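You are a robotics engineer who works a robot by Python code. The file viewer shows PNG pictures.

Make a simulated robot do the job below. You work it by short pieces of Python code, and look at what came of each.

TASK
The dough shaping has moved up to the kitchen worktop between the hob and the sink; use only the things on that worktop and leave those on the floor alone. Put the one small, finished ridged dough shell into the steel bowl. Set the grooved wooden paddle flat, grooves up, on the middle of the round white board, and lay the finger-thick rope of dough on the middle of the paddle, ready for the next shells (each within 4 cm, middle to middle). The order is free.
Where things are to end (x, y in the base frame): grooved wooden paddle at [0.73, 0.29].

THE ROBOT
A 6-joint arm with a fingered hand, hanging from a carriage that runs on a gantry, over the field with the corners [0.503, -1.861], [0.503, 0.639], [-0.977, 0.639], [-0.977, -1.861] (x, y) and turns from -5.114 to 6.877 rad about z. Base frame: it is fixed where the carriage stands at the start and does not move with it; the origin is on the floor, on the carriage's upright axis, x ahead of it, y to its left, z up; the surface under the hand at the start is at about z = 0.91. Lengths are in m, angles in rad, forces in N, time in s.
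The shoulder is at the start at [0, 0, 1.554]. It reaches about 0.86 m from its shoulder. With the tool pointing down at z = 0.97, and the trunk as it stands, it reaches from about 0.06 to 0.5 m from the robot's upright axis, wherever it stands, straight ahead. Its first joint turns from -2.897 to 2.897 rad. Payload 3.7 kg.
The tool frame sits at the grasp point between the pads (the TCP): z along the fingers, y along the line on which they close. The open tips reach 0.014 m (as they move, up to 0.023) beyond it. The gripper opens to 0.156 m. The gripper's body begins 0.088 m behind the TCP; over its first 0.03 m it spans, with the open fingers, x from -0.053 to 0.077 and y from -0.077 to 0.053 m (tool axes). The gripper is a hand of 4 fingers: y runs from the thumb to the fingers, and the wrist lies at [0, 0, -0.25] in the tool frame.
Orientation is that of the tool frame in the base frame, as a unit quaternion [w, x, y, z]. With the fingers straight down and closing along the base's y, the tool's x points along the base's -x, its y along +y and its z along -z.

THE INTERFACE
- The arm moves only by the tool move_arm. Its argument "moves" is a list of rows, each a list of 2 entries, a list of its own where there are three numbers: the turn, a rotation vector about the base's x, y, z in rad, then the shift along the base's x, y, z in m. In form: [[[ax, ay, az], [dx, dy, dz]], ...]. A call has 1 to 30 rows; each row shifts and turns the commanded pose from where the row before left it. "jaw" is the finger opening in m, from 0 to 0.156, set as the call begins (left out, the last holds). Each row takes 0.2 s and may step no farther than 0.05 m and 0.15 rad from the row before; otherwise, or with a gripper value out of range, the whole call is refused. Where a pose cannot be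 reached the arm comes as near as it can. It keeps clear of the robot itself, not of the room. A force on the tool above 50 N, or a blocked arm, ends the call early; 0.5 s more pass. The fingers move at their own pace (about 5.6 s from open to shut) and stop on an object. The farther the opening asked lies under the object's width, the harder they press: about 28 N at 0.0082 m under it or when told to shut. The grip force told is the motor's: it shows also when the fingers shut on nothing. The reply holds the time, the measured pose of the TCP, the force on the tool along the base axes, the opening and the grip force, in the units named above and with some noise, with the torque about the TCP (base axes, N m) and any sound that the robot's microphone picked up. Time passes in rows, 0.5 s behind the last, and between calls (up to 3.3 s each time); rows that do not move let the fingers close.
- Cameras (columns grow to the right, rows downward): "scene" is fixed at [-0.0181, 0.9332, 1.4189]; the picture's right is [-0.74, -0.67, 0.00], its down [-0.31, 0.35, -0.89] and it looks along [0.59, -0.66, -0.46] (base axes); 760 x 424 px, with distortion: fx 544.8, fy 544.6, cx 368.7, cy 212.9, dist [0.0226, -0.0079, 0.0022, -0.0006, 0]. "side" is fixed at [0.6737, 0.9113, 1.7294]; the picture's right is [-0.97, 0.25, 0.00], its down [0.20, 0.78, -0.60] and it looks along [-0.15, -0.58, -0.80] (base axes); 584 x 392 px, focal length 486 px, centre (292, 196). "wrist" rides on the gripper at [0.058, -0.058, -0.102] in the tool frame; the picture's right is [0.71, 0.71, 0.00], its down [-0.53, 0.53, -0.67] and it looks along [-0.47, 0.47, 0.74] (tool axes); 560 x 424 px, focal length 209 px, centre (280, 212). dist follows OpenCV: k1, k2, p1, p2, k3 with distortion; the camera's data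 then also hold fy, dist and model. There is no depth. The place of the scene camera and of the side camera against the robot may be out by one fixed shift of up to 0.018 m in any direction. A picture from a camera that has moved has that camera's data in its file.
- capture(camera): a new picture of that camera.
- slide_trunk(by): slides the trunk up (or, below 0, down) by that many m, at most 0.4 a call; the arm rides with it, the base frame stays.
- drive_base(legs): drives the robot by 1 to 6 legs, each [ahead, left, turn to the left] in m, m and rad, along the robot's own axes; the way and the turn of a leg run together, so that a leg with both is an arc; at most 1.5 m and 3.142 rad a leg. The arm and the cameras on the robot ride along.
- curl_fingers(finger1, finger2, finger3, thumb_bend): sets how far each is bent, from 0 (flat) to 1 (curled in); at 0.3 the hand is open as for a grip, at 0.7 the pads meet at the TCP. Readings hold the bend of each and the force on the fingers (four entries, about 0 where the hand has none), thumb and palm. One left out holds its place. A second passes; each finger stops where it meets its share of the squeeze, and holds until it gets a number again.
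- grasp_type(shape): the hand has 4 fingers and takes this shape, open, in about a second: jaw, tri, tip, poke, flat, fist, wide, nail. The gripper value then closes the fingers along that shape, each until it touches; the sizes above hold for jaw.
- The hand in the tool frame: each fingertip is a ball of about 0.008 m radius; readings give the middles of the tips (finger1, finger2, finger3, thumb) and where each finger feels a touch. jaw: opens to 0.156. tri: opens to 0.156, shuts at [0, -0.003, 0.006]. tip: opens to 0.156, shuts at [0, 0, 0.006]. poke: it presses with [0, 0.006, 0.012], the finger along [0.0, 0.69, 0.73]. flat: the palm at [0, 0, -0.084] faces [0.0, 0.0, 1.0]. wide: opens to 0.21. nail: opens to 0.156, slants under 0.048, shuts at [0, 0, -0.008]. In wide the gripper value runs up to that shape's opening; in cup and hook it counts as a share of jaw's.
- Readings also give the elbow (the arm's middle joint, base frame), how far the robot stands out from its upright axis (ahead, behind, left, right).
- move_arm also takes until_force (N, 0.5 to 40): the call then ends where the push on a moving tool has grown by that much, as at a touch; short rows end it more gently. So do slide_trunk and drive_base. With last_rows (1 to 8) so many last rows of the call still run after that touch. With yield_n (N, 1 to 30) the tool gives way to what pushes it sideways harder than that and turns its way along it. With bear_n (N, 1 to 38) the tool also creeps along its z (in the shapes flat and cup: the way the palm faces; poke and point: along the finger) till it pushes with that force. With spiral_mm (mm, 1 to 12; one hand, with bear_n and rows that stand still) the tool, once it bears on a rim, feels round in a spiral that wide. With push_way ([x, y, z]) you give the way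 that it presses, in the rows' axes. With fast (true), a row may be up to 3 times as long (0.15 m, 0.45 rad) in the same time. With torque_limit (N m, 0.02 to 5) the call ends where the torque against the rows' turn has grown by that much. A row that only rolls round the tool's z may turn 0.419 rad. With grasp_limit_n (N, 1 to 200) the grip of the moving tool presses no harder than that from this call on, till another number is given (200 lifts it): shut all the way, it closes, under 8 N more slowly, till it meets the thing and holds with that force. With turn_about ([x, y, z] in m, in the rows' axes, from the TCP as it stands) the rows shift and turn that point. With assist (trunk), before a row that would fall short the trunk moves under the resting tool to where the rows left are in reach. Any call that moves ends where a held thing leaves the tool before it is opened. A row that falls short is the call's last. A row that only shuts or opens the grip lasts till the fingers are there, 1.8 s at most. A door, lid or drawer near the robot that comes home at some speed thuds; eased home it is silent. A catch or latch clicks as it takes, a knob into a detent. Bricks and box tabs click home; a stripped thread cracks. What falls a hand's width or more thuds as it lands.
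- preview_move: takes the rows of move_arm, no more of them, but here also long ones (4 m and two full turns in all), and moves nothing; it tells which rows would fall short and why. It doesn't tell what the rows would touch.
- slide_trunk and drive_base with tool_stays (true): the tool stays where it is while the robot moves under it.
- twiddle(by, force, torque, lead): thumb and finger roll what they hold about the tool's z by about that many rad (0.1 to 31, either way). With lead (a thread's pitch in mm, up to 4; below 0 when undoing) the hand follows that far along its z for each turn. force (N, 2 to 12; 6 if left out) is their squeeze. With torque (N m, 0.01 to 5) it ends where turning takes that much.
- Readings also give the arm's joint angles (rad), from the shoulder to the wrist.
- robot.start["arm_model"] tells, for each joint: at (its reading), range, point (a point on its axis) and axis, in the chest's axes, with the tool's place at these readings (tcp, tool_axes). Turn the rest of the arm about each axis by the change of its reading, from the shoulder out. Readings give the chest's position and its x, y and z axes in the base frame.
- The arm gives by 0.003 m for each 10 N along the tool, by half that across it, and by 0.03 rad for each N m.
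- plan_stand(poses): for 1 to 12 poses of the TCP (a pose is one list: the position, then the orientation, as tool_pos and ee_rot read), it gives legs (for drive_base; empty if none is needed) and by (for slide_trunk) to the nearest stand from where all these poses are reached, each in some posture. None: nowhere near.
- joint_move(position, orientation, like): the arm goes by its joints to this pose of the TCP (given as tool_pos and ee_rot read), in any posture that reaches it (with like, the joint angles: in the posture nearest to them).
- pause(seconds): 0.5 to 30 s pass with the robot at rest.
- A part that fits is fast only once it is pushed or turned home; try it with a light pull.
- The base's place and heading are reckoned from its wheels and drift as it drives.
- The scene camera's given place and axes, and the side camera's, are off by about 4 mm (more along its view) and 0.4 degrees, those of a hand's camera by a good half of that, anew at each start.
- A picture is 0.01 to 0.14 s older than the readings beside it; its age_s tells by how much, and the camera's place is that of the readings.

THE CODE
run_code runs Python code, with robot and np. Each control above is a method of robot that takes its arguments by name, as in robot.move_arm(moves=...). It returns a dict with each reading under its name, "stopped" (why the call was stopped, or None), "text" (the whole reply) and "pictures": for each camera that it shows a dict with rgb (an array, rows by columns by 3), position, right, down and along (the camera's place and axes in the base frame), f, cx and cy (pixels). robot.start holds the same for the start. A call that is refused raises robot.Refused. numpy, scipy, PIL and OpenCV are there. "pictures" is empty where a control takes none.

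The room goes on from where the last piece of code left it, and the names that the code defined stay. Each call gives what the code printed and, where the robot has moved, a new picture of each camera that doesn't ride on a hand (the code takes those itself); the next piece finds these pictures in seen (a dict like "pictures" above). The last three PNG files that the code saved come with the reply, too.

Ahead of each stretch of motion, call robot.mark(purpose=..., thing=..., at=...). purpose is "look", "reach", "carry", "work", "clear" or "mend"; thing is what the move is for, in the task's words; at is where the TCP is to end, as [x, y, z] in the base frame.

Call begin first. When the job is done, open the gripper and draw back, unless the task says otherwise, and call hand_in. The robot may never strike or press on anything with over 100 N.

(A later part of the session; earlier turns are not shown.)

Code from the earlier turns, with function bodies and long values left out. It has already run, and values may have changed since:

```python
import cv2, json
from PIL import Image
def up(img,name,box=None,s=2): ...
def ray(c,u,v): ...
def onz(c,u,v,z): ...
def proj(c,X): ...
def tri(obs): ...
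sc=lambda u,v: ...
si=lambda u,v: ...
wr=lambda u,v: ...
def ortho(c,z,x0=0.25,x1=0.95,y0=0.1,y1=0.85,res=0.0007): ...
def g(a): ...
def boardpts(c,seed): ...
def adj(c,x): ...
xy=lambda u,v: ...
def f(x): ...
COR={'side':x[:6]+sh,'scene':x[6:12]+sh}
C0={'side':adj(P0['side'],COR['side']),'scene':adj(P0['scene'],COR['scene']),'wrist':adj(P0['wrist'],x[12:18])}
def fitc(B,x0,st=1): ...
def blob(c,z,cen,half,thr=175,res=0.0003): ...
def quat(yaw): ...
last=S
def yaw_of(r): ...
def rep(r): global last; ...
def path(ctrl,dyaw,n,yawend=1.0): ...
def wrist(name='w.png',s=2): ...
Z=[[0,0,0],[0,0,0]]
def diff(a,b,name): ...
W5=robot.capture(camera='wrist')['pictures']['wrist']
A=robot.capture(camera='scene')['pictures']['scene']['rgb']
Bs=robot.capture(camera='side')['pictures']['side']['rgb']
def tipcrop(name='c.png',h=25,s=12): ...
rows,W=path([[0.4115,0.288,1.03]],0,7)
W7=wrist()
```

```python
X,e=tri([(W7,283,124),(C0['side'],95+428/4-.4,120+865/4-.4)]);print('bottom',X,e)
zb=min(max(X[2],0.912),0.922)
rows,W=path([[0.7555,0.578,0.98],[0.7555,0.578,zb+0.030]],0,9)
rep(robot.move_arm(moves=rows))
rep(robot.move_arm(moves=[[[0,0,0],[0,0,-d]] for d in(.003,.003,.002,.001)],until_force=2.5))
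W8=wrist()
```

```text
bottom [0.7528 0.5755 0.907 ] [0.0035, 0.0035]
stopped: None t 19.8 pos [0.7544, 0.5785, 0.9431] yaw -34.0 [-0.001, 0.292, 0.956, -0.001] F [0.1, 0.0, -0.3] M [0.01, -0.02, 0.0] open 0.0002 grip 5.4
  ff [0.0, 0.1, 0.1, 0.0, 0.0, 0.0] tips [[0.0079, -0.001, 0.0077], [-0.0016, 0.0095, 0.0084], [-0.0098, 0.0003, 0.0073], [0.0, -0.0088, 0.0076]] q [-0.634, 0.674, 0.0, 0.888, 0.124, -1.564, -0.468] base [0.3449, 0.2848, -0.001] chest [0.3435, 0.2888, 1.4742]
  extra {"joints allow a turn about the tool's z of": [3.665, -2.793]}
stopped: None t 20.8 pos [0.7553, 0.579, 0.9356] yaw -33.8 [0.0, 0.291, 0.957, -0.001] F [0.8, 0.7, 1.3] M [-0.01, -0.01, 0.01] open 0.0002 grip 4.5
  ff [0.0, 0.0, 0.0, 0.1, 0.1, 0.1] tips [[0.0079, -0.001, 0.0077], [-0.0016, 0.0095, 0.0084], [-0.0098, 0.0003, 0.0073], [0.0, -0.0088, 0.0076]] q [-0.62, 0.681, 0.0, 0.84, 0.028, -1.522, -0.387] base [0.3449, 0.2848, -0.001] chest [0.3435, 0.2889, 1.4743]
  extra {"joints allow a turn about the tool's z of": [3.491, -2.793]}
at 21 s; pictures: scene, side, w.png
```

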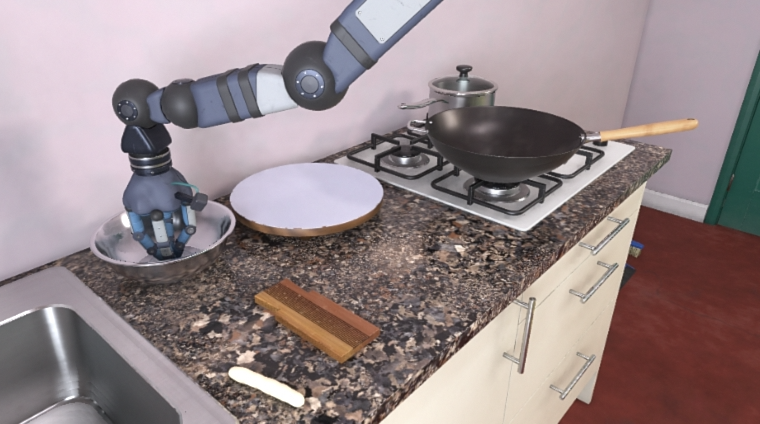

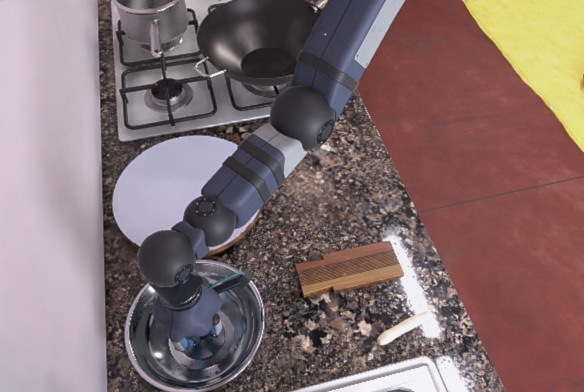

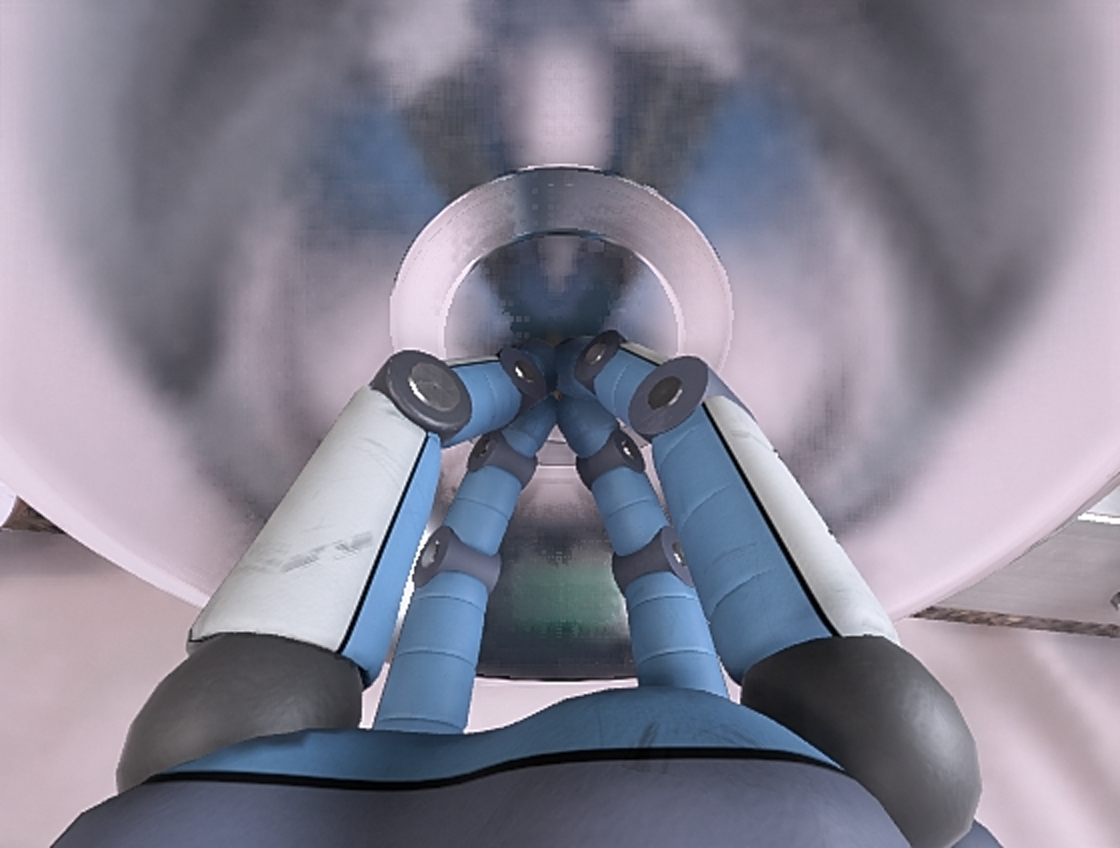

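```python
robot.mark(purpose='clear',thing='ridged dough shell',at=[0.755,0.579,1.04])
rep(robot.move_arm(moves=[Z],jaw=0.04,grasp_limit_n=12))
W9=wrist()
```

```text
stopped: None t 21.8 pos [0.7553, 0.5783, 0.9339] yaw -33.8 [0.0, 0.291, 0.957, -0.001] F [0.3, 0.3, 0.4] M [-0.02, -0.01, -0.02] open 0.0409 grip 0.1
  ff [0.0, 0.0, 0.0, 0.0, 0.1, 0.1] tips [[0.0279, 0.0, 0.0063], [0.0001, 0.0279, 0.0069], [-0.0286, 0.0, 0.0058], [-0.0006, -0.0281, 0.0062]] q [-0.62, 0.681, 0.0, 0.84, 0.023, -1.52, -0.382] base [0.3449, 0.2848, -0.001] chest [0.3435, 0.2889, 1.4743]
  extra {'mean force': [-0.07, 0.19, 0.76], "joints allow a turn about the tool's z of": [3.491, -2.793]}
at 22 s; pictures: scene, side, w.png
```

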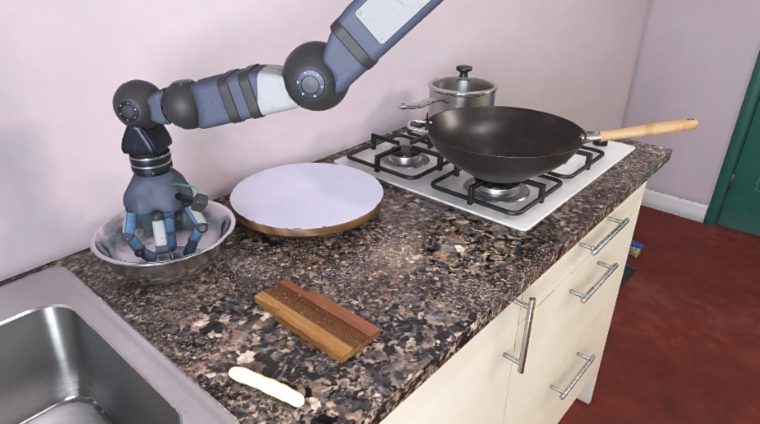

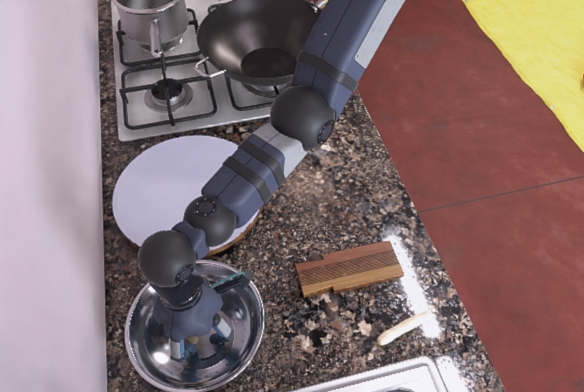

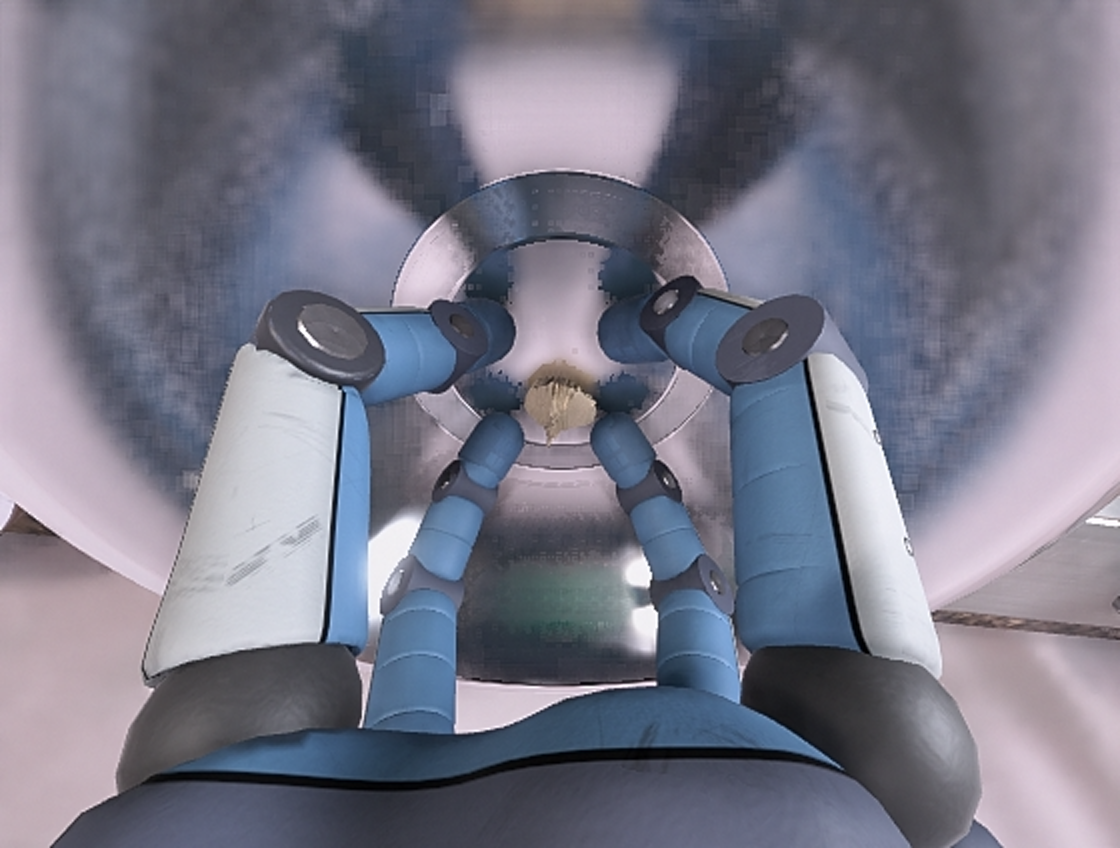

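```python
A=np.mean([robot.capture(camera='wrist')['pictures']['wrist']['rgb'] for _ in range(4)],0)
up(np.clip(A*1.3,0,255).astype(np.uint8),'wz.png',(240,160,320,240),12)
tipcrop()
```

```text
at 22 s; pictures: wz.png, c.png
```

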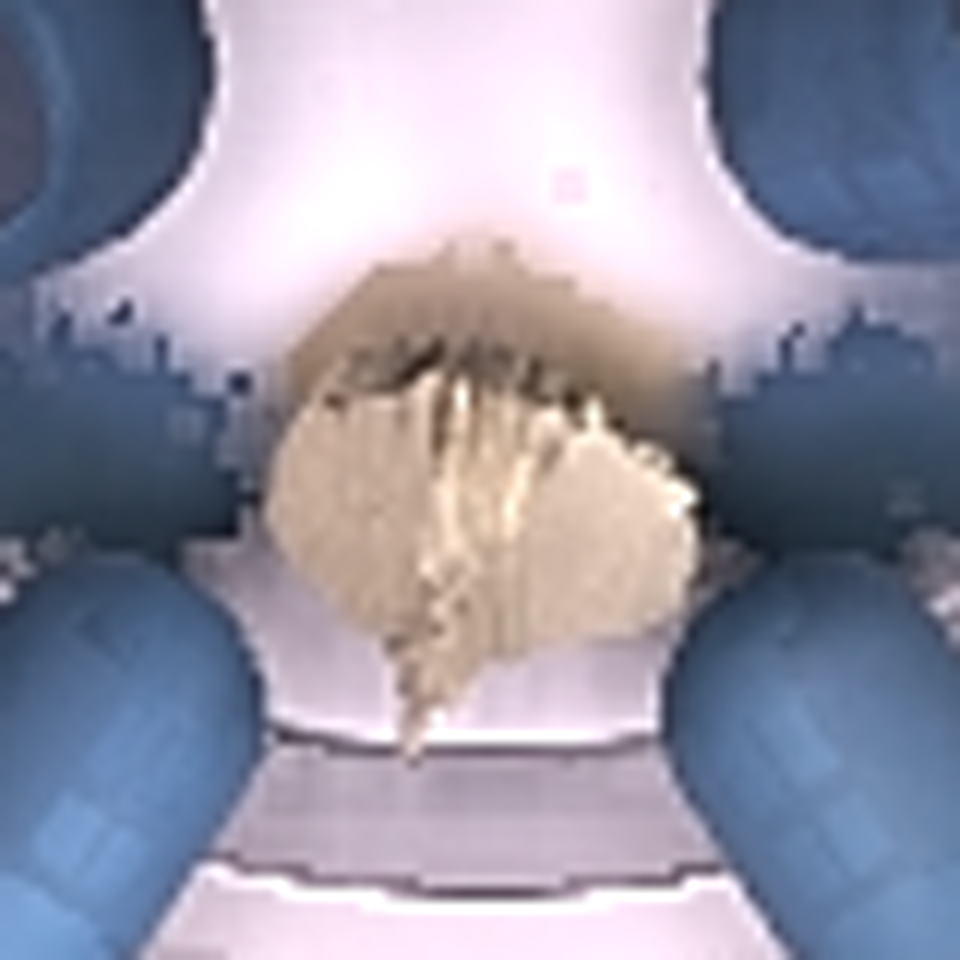

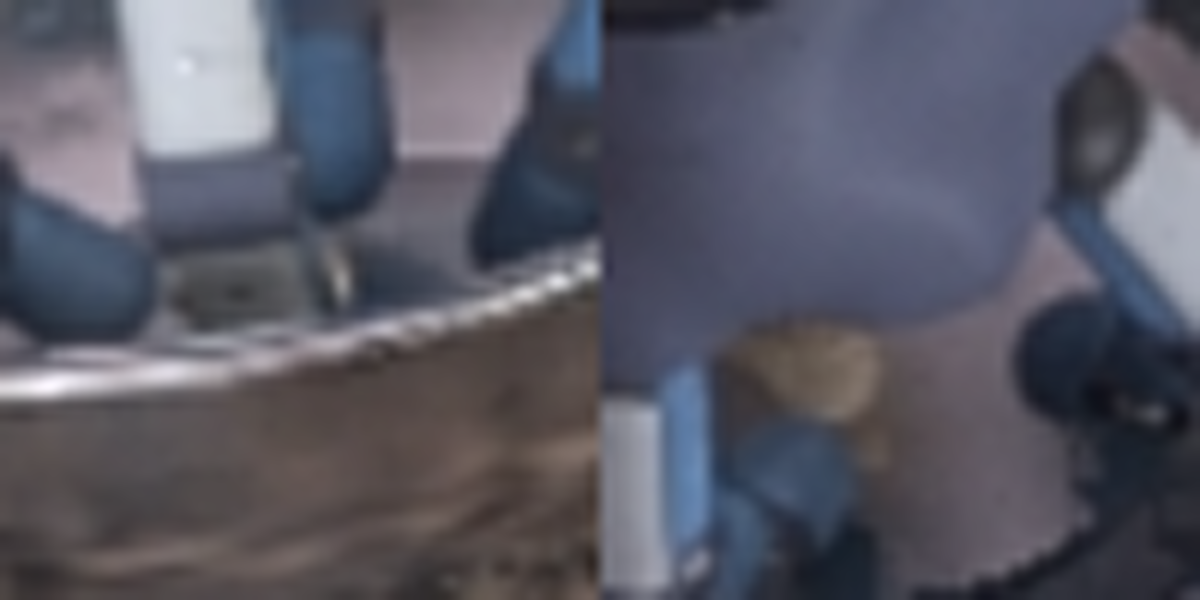

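```python
rep(robot.slide_trunk(by=0.10))
W10=robot.capture(camera='wrist')['pictures']['wrist']
up(W10['rgb'],'wz.png',(240,90,320,170),10)
robot.mark(purpose='reach',thing='grooved wooden paddle',at=[0.457,0.516,0.927])
rows,W=path([[0.66,0.56,1.045],[0.457,0.516,1.05],[0.457,0.516,0.975]],np.radians(-45)-yaw_of(last),18)
print(W[::2])
pv=robot.preview_move(moves=rows);print(pv['text'])
```

```text
stopped: None t 23.6 pos [0.7552, 0.5778, 1.033] yaw -33.8 [0.0, 0.291, 0.957, -0.001] F [-0.5, 0.4, -0.1] M [0.01, -0.01, 0.0] open 0.0413 grip 0.0
  ff [0.0, 0.0, 0.0, 0.0, 0.1, 0.1] tips [[0.0279, 0.0, 0.0063], [0.0001, 0.0279, 0.0069], [-0.0286, 0.0, 0.0058], [-0.0006, -0.0281, 0.0062]] q [-0.618, 0.681, 0.0, 0.833, 0.021, -1.515, -0.382] base [0.3449, 0.2848, -0.001] chest [0.3446, 0.2884, 1.5738]
[[0.7552 0.5778 1.033 ]
 [0.7441 0.5757 1.0343]
 [0.7144 0.5699 1.0371]
 [0.6712 0.5612 1.0395]
 [0.6201 0.5507 1.0397]
 [0.5664 0.5394 1.0362]
 [0.5162 0.5287 1.0269]
 [0.4768 0.5203 1.0096]
 [0.4586 0.5164 0.9862]
 [0.457  0.516  0.975 ]]
every row is in reach
fingertips at the last pose, as now bent (base frame): [[0.437, 0.536, 0.969], [0.477, 0.536, 0.969], [0.477, 0.497, 0.969], [0.437, 0.497, 0.969]]
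at 24 s; pictures: scene, side, wz.png
```

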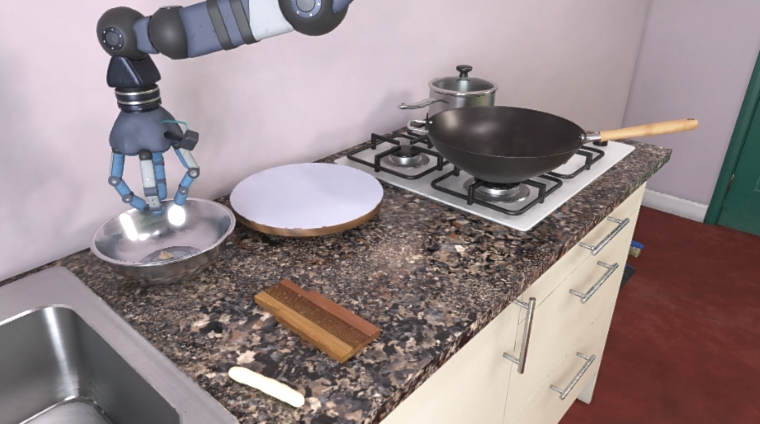

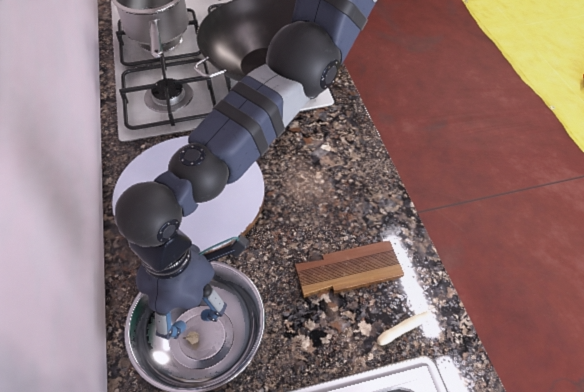

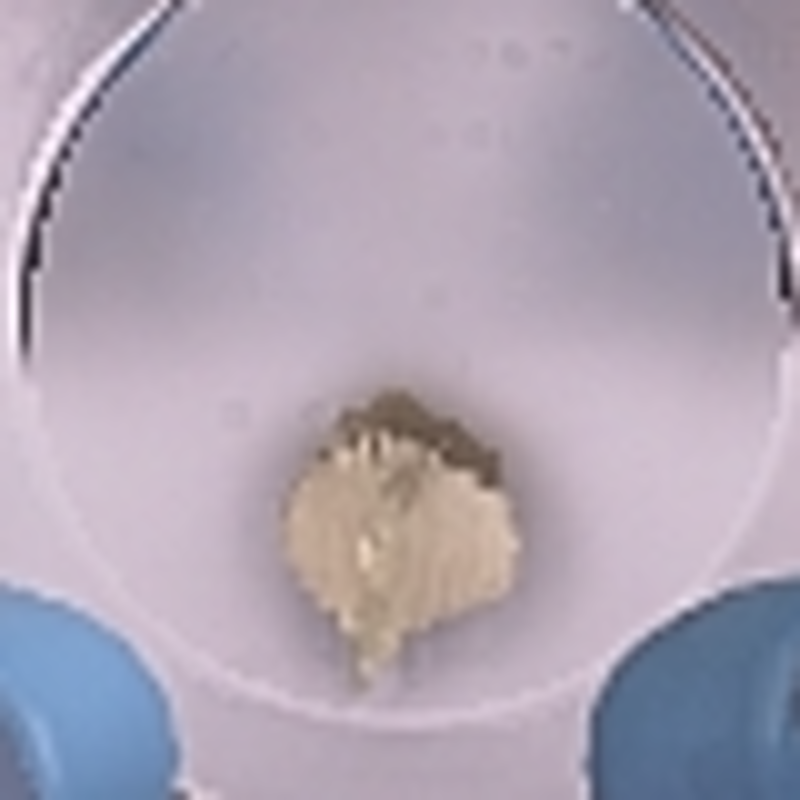

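```python
rep(robot.move_arm(moves=rows,jaw=0.135))
W11=wrist()
def grid(c,z,x0,x1,y0,y1,res,name,marks=()):
    o=ortho(c,z,x0,x1,y0,y1,res).copy()
    for x in np.arange(np.ceil(x0/.02)*.02,x1,.02):
        u=int(round((x-x0)/res));cv2.line(o,(u,0),(u,14),(0,255,0),1);cv2.putText(o,f'{x:.2f}',(u-14,28),0,.4,(0,255,0),1)
    for y in np.arange(np.ceil(y0/.02)*.02,y1,.02):
        v=int(round((y1-y)/res));cv2.line(o,(0,v),(14,v),(0,255,0),1);cv2.putText(o,f'{y:.2f}',(16,v+4),0,.4,(0,255,0),1)
    for m in marks: cv2.drawMarker(o,(int(round((m[0]-x0)/res)),int(round((y1-m[1])/res))),(0,255,255),0,16,1)
    Image.fromarray(o).save(name)
grid(W11,.922,.33,.60,.44,.70,.00025,'g.png',[last['tool_pos']])
```

```text
stopped: None t 27.6 pos [0.4581, 0.5167, 0.9753] yaw -44.9 [-0.002, 0.382, 0.924, -0.003] F [-0.1, -0.2, -0.4] M [0.02, 0.0, 0.0] open 0.1344 grip 0.1
  ff [0.0, 0.0, 0.0, 0.0, 0.0, 0.0] tips [[0.0747, 0.0004, 0.0067], [0.0004, 0.0749, 0.0075], [-0.0749, 0.0003, 0.0061], [-0.0002, -0.0757, 0.0061]] q [-1.114, -0.136, 0.0, 1.808, 0.014, -1.679, 0.314] base [0.3449, 0.2848, -0.001] chest [0.3446, 0.2884, 1.5739]
  extra {"joints allow a turn about the tool's z of": [2.618, -3.316]}
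at 28 s; pictures: scene, side, w.png, g.png
```

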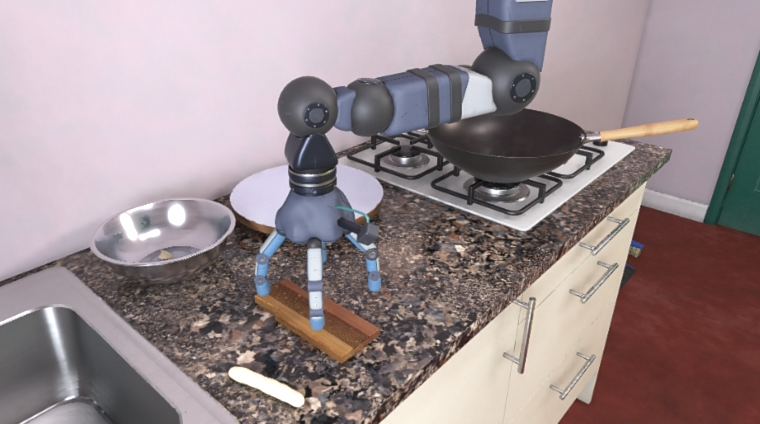

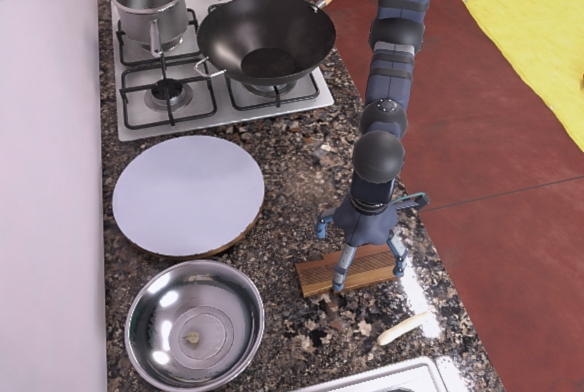

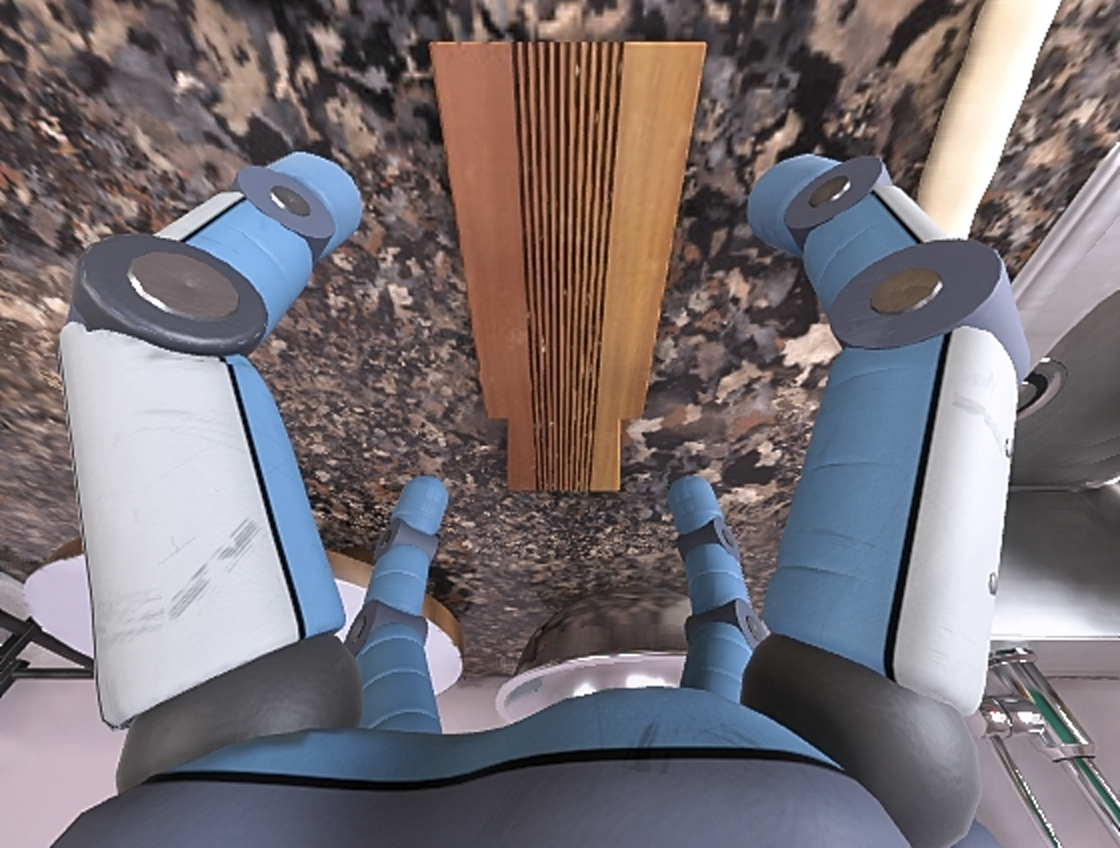

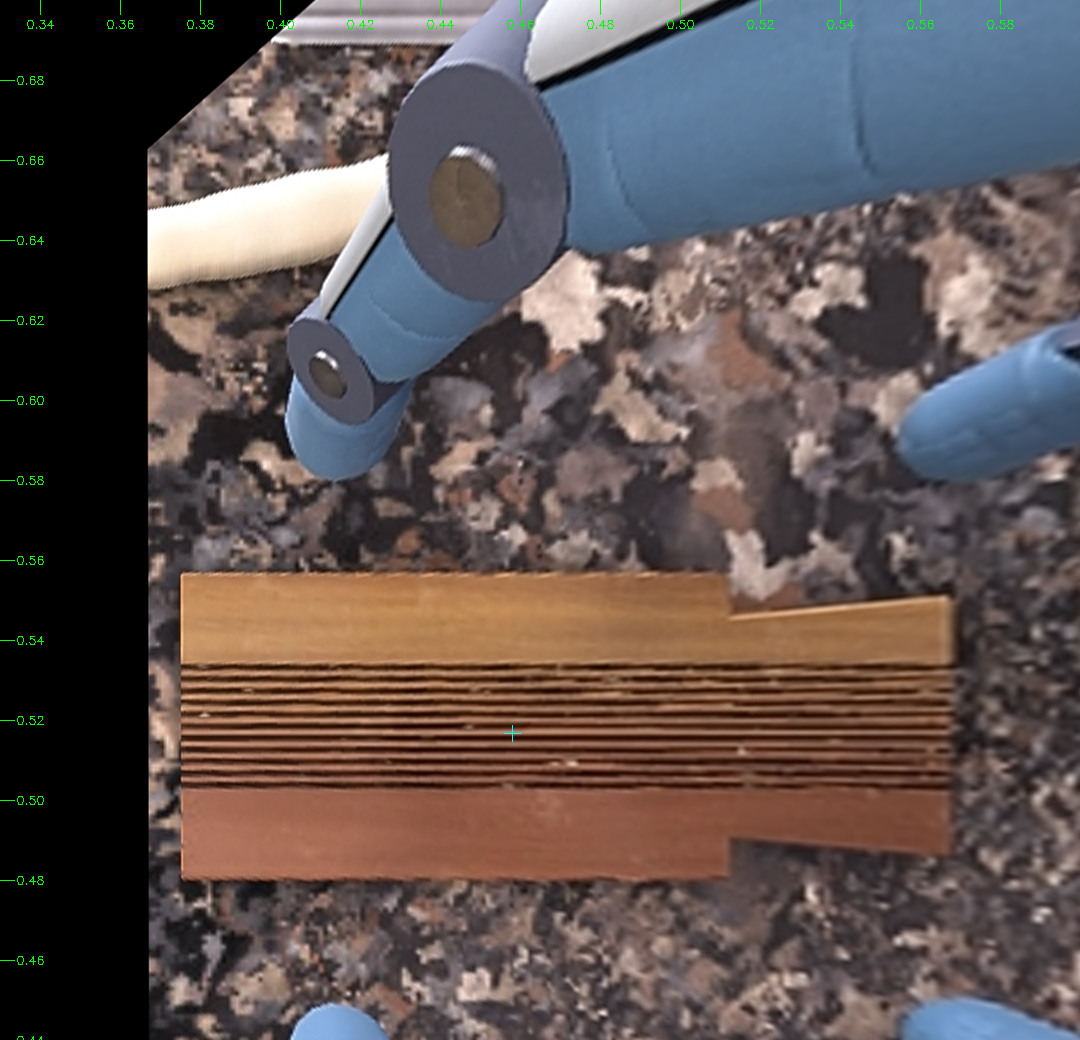

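```python
rows,W=path([[0.4565,0.5192,0.955],[0.4565,0.5192,0.929]],np.radians(-45)-yaw_of(last),8)
rows+= [[[0,0,0],[0,0,-0.001]]]*5
rep(robot.move_arm(moves=rows,until_force=2.5))
if last['tool_pos'][2]<0.9295:
    rep(robot.move_arm(moves=[Z]*2,jaw=0.10,grasp_limit_n=14))
W12=wrist()
```

```text
stopped: stopped in row 13: the force on the tool changed by as much as was asked; the commanded pose now lies on the row's line, as far along as the tool got t 31.4 pos [0.4558, 0.5188, 0.9242] yaw -44.8 [-0.001, 0.381, 0.924, -0.002] F [-0.4, 0.2, 0.6] M [0.04, 0.05, -0.05] open 0.1344 grip 0.0
  ff [0.1, 0.3, 0.0, 0.1, 0.1, 0.0] tips [[0.0747, 0.0004, 0.0067], [-0.0004, 0.076, 0.0061], [-0.0749, 0.0003, 0.0061], [-0.0002, -0.0757, 0.0061]] q [-1.117, -0.113, 0.0, 1.595, -0.016, -1.487, 0.347] base [0.3449, 0.2848, -0.001] chest [0.3446, 0.2884, 1.5738]
  extra {'touch': [None, [0.0015, 0.0798, 0.0139], None, None], "joints allow a turn about the tool's z of": [2.618, -3.316], 'stopped in row 13': "the force on the tool changed by as much as was asked; the commanded pose now lies on the row's line, as far along as the tool got"}
stopped: None t 33.1 pos [0.4562, 0.5198, 0.9246] yaw -45.0 [-0.001, 0.383, 0.924, -0.002] F [0.2, 0.7, 3.2] M [0.04, -0.09, -0.02] open 0.1012 grip 8.1
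  ff [9.4, 10.6, 11.6, 0.0, 7.6, 0.0] tips [[0.0569, 0.0032, 0.0056], [0.0037, 0.0566, 0.0059], [-0.0568, -0.0048, 0.0059], [-0.0005, -0.063, 0.007]] q [-1.117, -0.113, 0.0, 1.599, -0.014, -1.489, 0.346] base [0.3449, 0.2848, -0.001] chest [0.3446, 0.2885, 1.5739]
  extra {'mean force': [0.31, -0.07, 1.72], 'touch': [[0.053, 0.0, 0.007], [0.0002, 0.0535, 0.008], [-0.0537, -0.0004, 0.008], [0.0036, -0.0595, 0.0051]], "joints allow a turn about the tool's z of": [2.618, -3.316]}
at 33 s; pictures: scene, side, w.png
```

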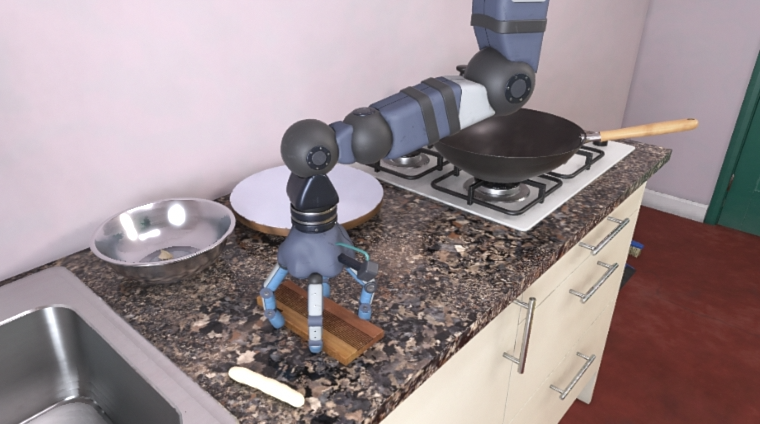

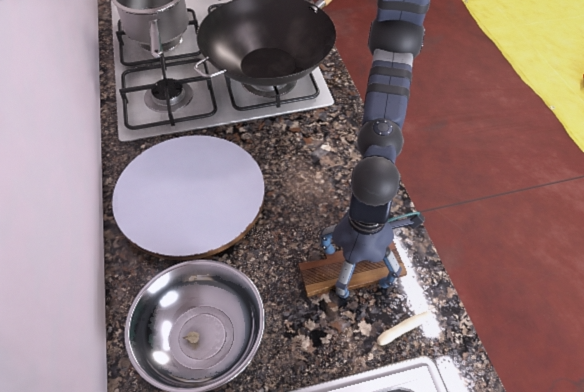

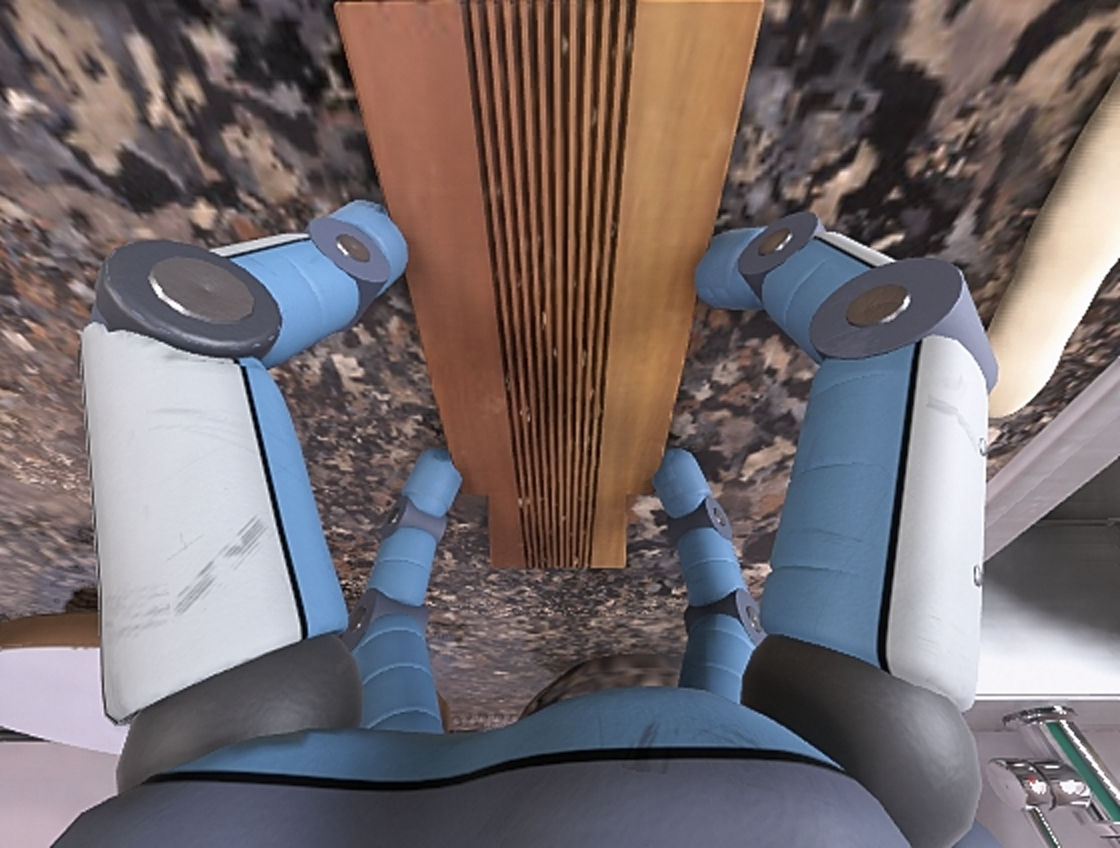

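```python
robot.mark(purpose='carry',thing='grooved wooden paddle',at=[0.724,0.289,0.966])
rows,W=path([[0.4562,0.5198,0.96],[0.462,0.505,1.0]],0,8)
rep(robot.move_arm(moves=rows))
W13=wrist()
t=last['tool_pos']
grid(W13,t[2]-.0026,t[0]-.12,t[0]+.14,t[1]-.08,t[1]+.08,.00025,'g.png',[t])
```

```text
stopped: None t 35.2 pos [0.4614, 0.5046, 1.0002] yaw -45.0 [-0.001, 0.383, 0.924, -0.002] F [0.3, -1.0, -1.3] M [0.01, 0.01, -0.01] open 0.103 grip 11.0
  ff [11.8, 13.1, 13.6, 0.0, 11.3, 0.0] tips [[0.0574, 0.002, 0.0067], [0.0031, 0.0584, 0.007], [-0.0576, -0.0032, 0.006], [-0.0005, -0.063, 0.007]] q [-1.077, -0.159, 0.0, 1.925, 0.007, -1.772, 0.283] base [0.3449, 0.2848, -0.001] chest [0.3446, 0.2884, 1.5738]
  extra {'touch': [[0.0533, -0.0014, 0.0072], [-0.0002, 0.0545, 0.0064], [-0.0546, 0.0004, 0.0065], [0.0041, -0.0592, 0.0063]], "joints allow a turn about the tool's z of": [2.618, -3.316]}
at 35 s; pictures: scene, side, w.png, g.png
```

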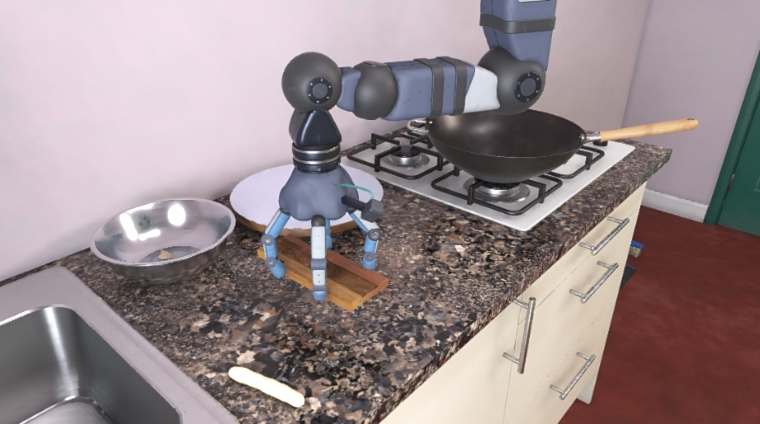

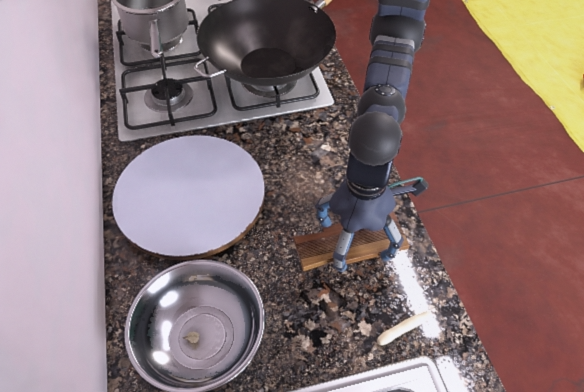

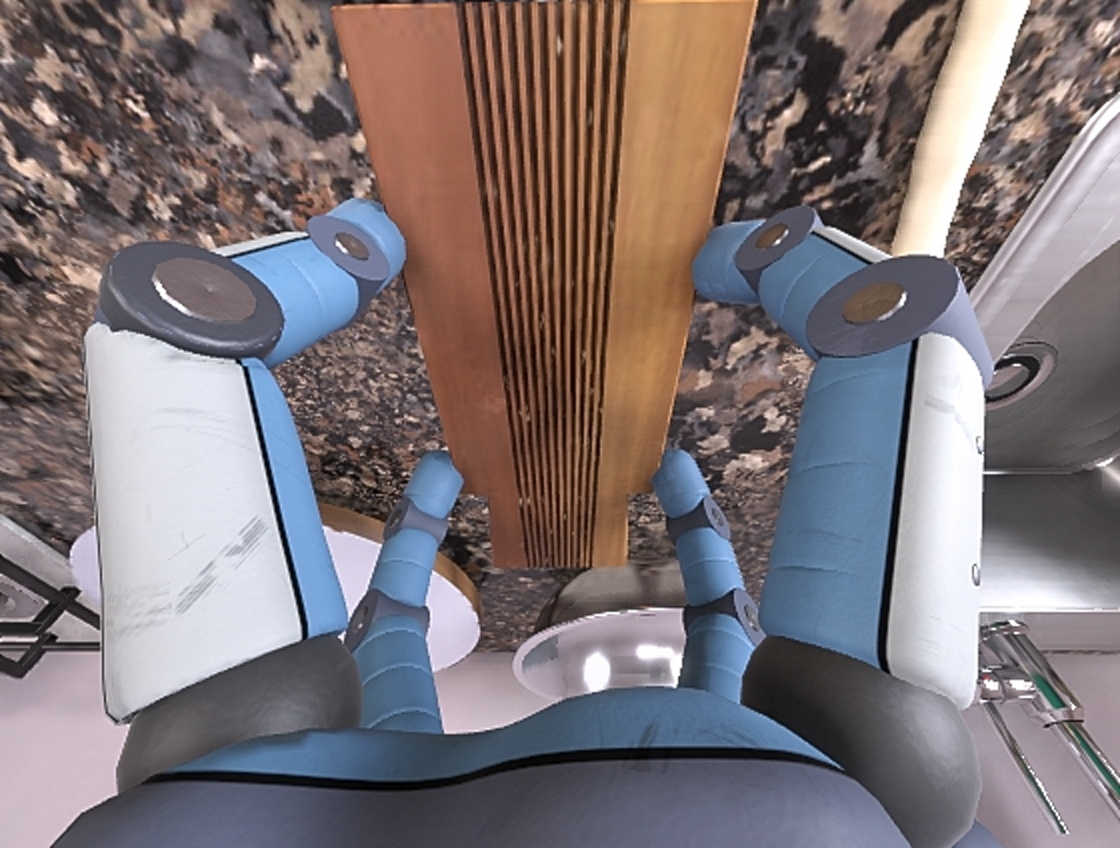

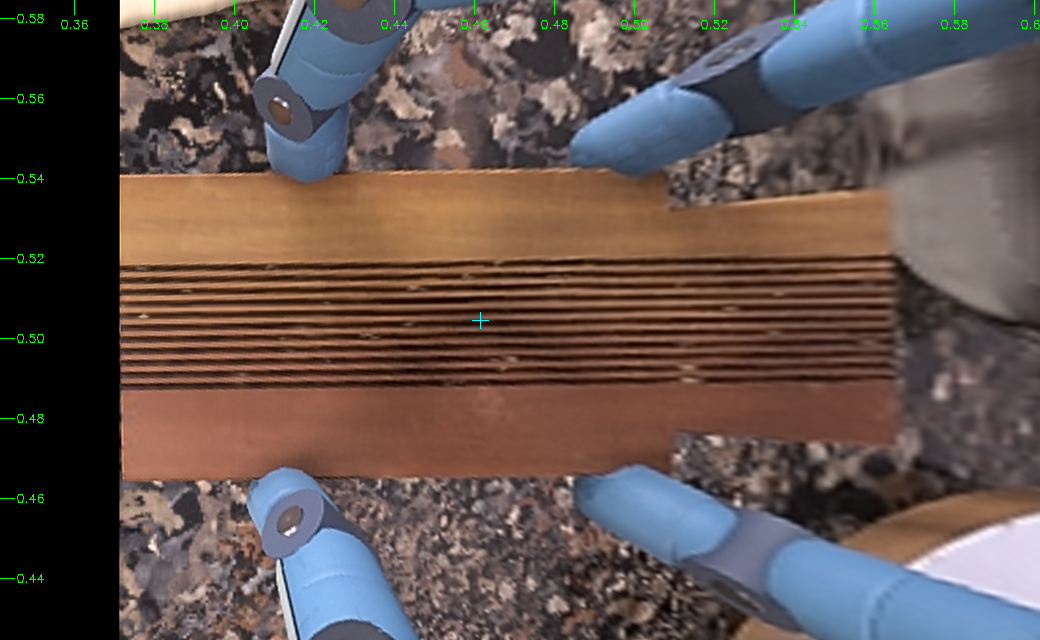

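```python
rows,W=path([[0.52,0.44,1.025],[0.725,0.290,1.035],[0.725,0.290,0.975]],0,16)
pv=robot.preview_move(moves=rows);print(pv['text'])
rep(robot.move_arm(moves=rows))
if not last['stopped']:
    rep(robot.move_arm(moves=[[[0,0,0],[0,0,-d]] for d in[.003,.002]+[.0015]*8],until_force=3))
W14=wrist()
```

```text
every row is in reach
fingertips at the last pose, as now bent (base frame): [[0.686, 0.332, 0.968], [0.764, 0.333, 0.968], [0.764, 0.247, 0.969], [0.68, 0.245, 0.969]]
stopped: stopped in row 16: the held thing left the tool; the commanded pose is now the measured one t 39.2 pos [0.726, 0.2886, 0.9767] yaw -45.0 [-0.001, 0.383, 0.924, -0.001] F [-1.6, -2.3, 5.2] M [0.19, 0.21, 0.07] open 0.0994 grip 0.1
  ff [5.2, 0.1, 0.1, 0.0, 0.1, 0.0] tips [[0.0579, -0.0006, 0.0063], [0.0016, 0.0587, 0.0057], [-0.0567, 0.0, 0.0066], [0.0004, -0.0575, 0.0065]] q [0.01, 0.248, 0.0, 1.353, -0.073, -1.604, -0.724] base [0.3449, 0.2848, -0.001] chest [0.3446, 0.2882, 1.5738]
  extra {'touch': [[0.0597, 0.0004, 0.0148], None, None, None], "joints allow a turn about the tool's z of": [4.014, -2.967], 'stopped in row 16': 'the held thing left the tool; the commanded pose is now the measured one'}
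at 39 s; pictures: scene, side, w.png
```

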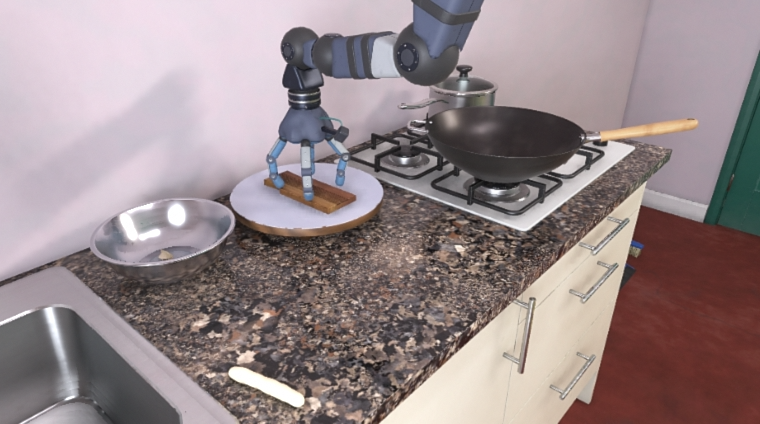

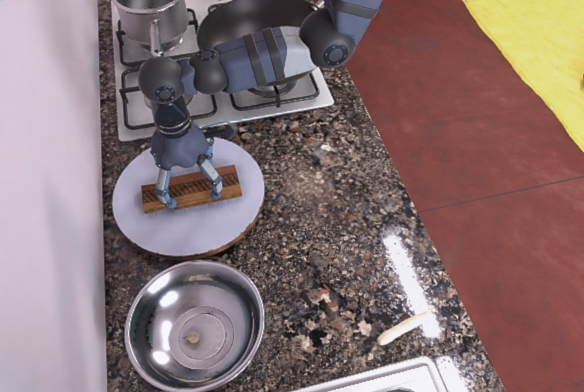

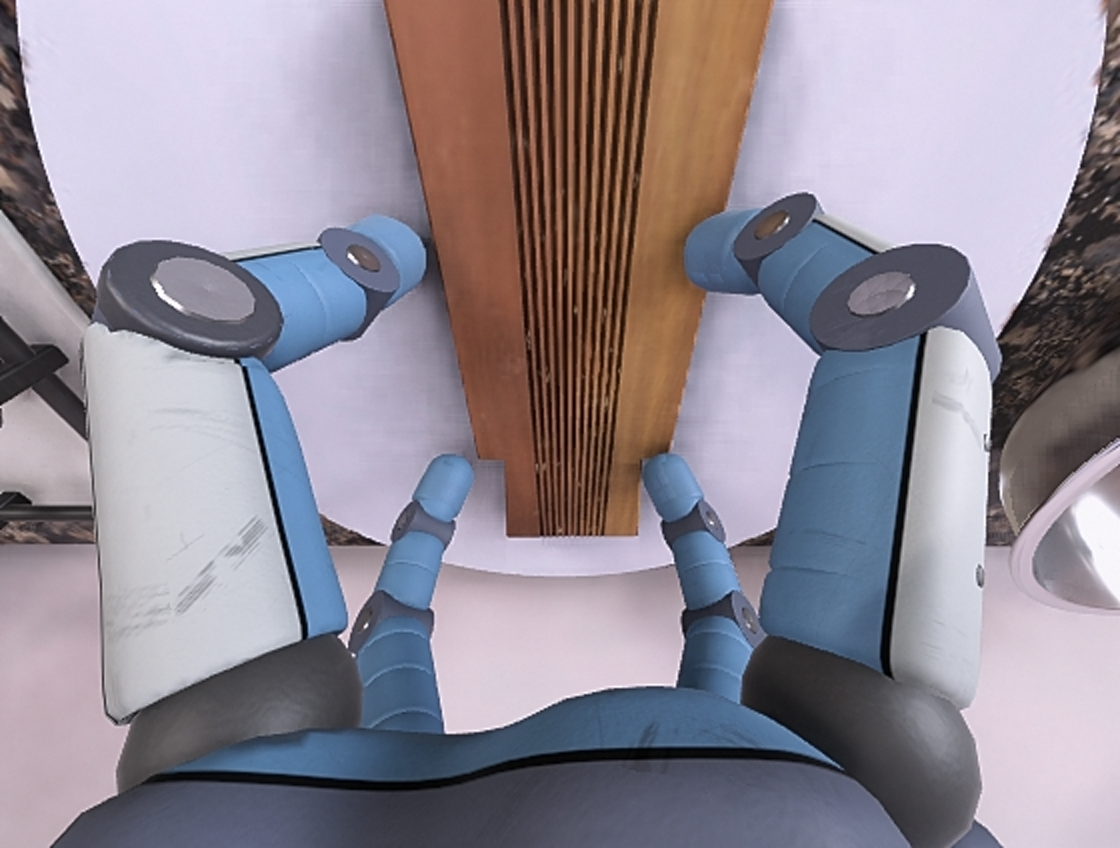

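```python
print(last['text'])
Cn={k:adj(seen[k],COR[k]) for k in('scene','side')}
grid(Cn['side'],.961,.56,.91,.11,.46,.0004,'a.png',[(.73,.29)])
grid(W14,.961,.60,.86,.20,.38,.00025,'b.png',[(.73,.29)])
ims=[ortho(c,.919,.34,.49,.61,.69,.0002) for c in(W13,W12,Cn['side'],Cn['scene'])]
Image.fromarray(np.vstack([np.hstack(ims[:2]),np.hstack(ims[2:])])).save('c.png')
```

```text
clock: 39.2
tool_pos: [0.726, 0.2886, 0.9767]
ee_rot: [-0.001, 0.383, 0.924, -0.001]
ft_force: [-1.6, -2.3, 5.2]
moment: [0.19, 0.21, 0.07]
opening: 0.0994
grasp_force: 0.1
shape: jaw
bend: [0.45, 0.44, 0.45, 0.45]
finger forces: [5.2, 0.1, 0.1, 0.0, 0.1, 0.0]
fingertips: [[0.0579, -0.0006, 0.0063], [0.0016, 0.0587, 0.0057], [-0.0567, 0.0, 0.0066], [0.0004, -0.0575, 0.0065]]
touch: [[0.0597, 0.0004, 0.0148], -, -, -]
joint angles: [0.01, 0.248, 0.0, 1.353, -0.073, -1.604, -0.724]
elbow: [0.4612, 0.2853, 1.2515]
joints allow a turn about the tool's z of: [4.014, -2.967]
trunk travel left (down, up): [-0.642, 0.037]
robot x, y, heading: [0.3449, 0.2848, -0.001]
stands out: [0.449, 0.094, 0.094, 0.094]
chest position: [0.3446, 0.2882, 1.5738]
chest axes: [[1.0, 0.0005, 0.0001], [-0.0005, 1.0, -0.0002], [-0.0001, 0.0002, 1.0]]
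stopped in row 16: the held thing left the tool; the commanded pose is now the measured one
at 39 s; pictures: a.png, b.png, c.png
```

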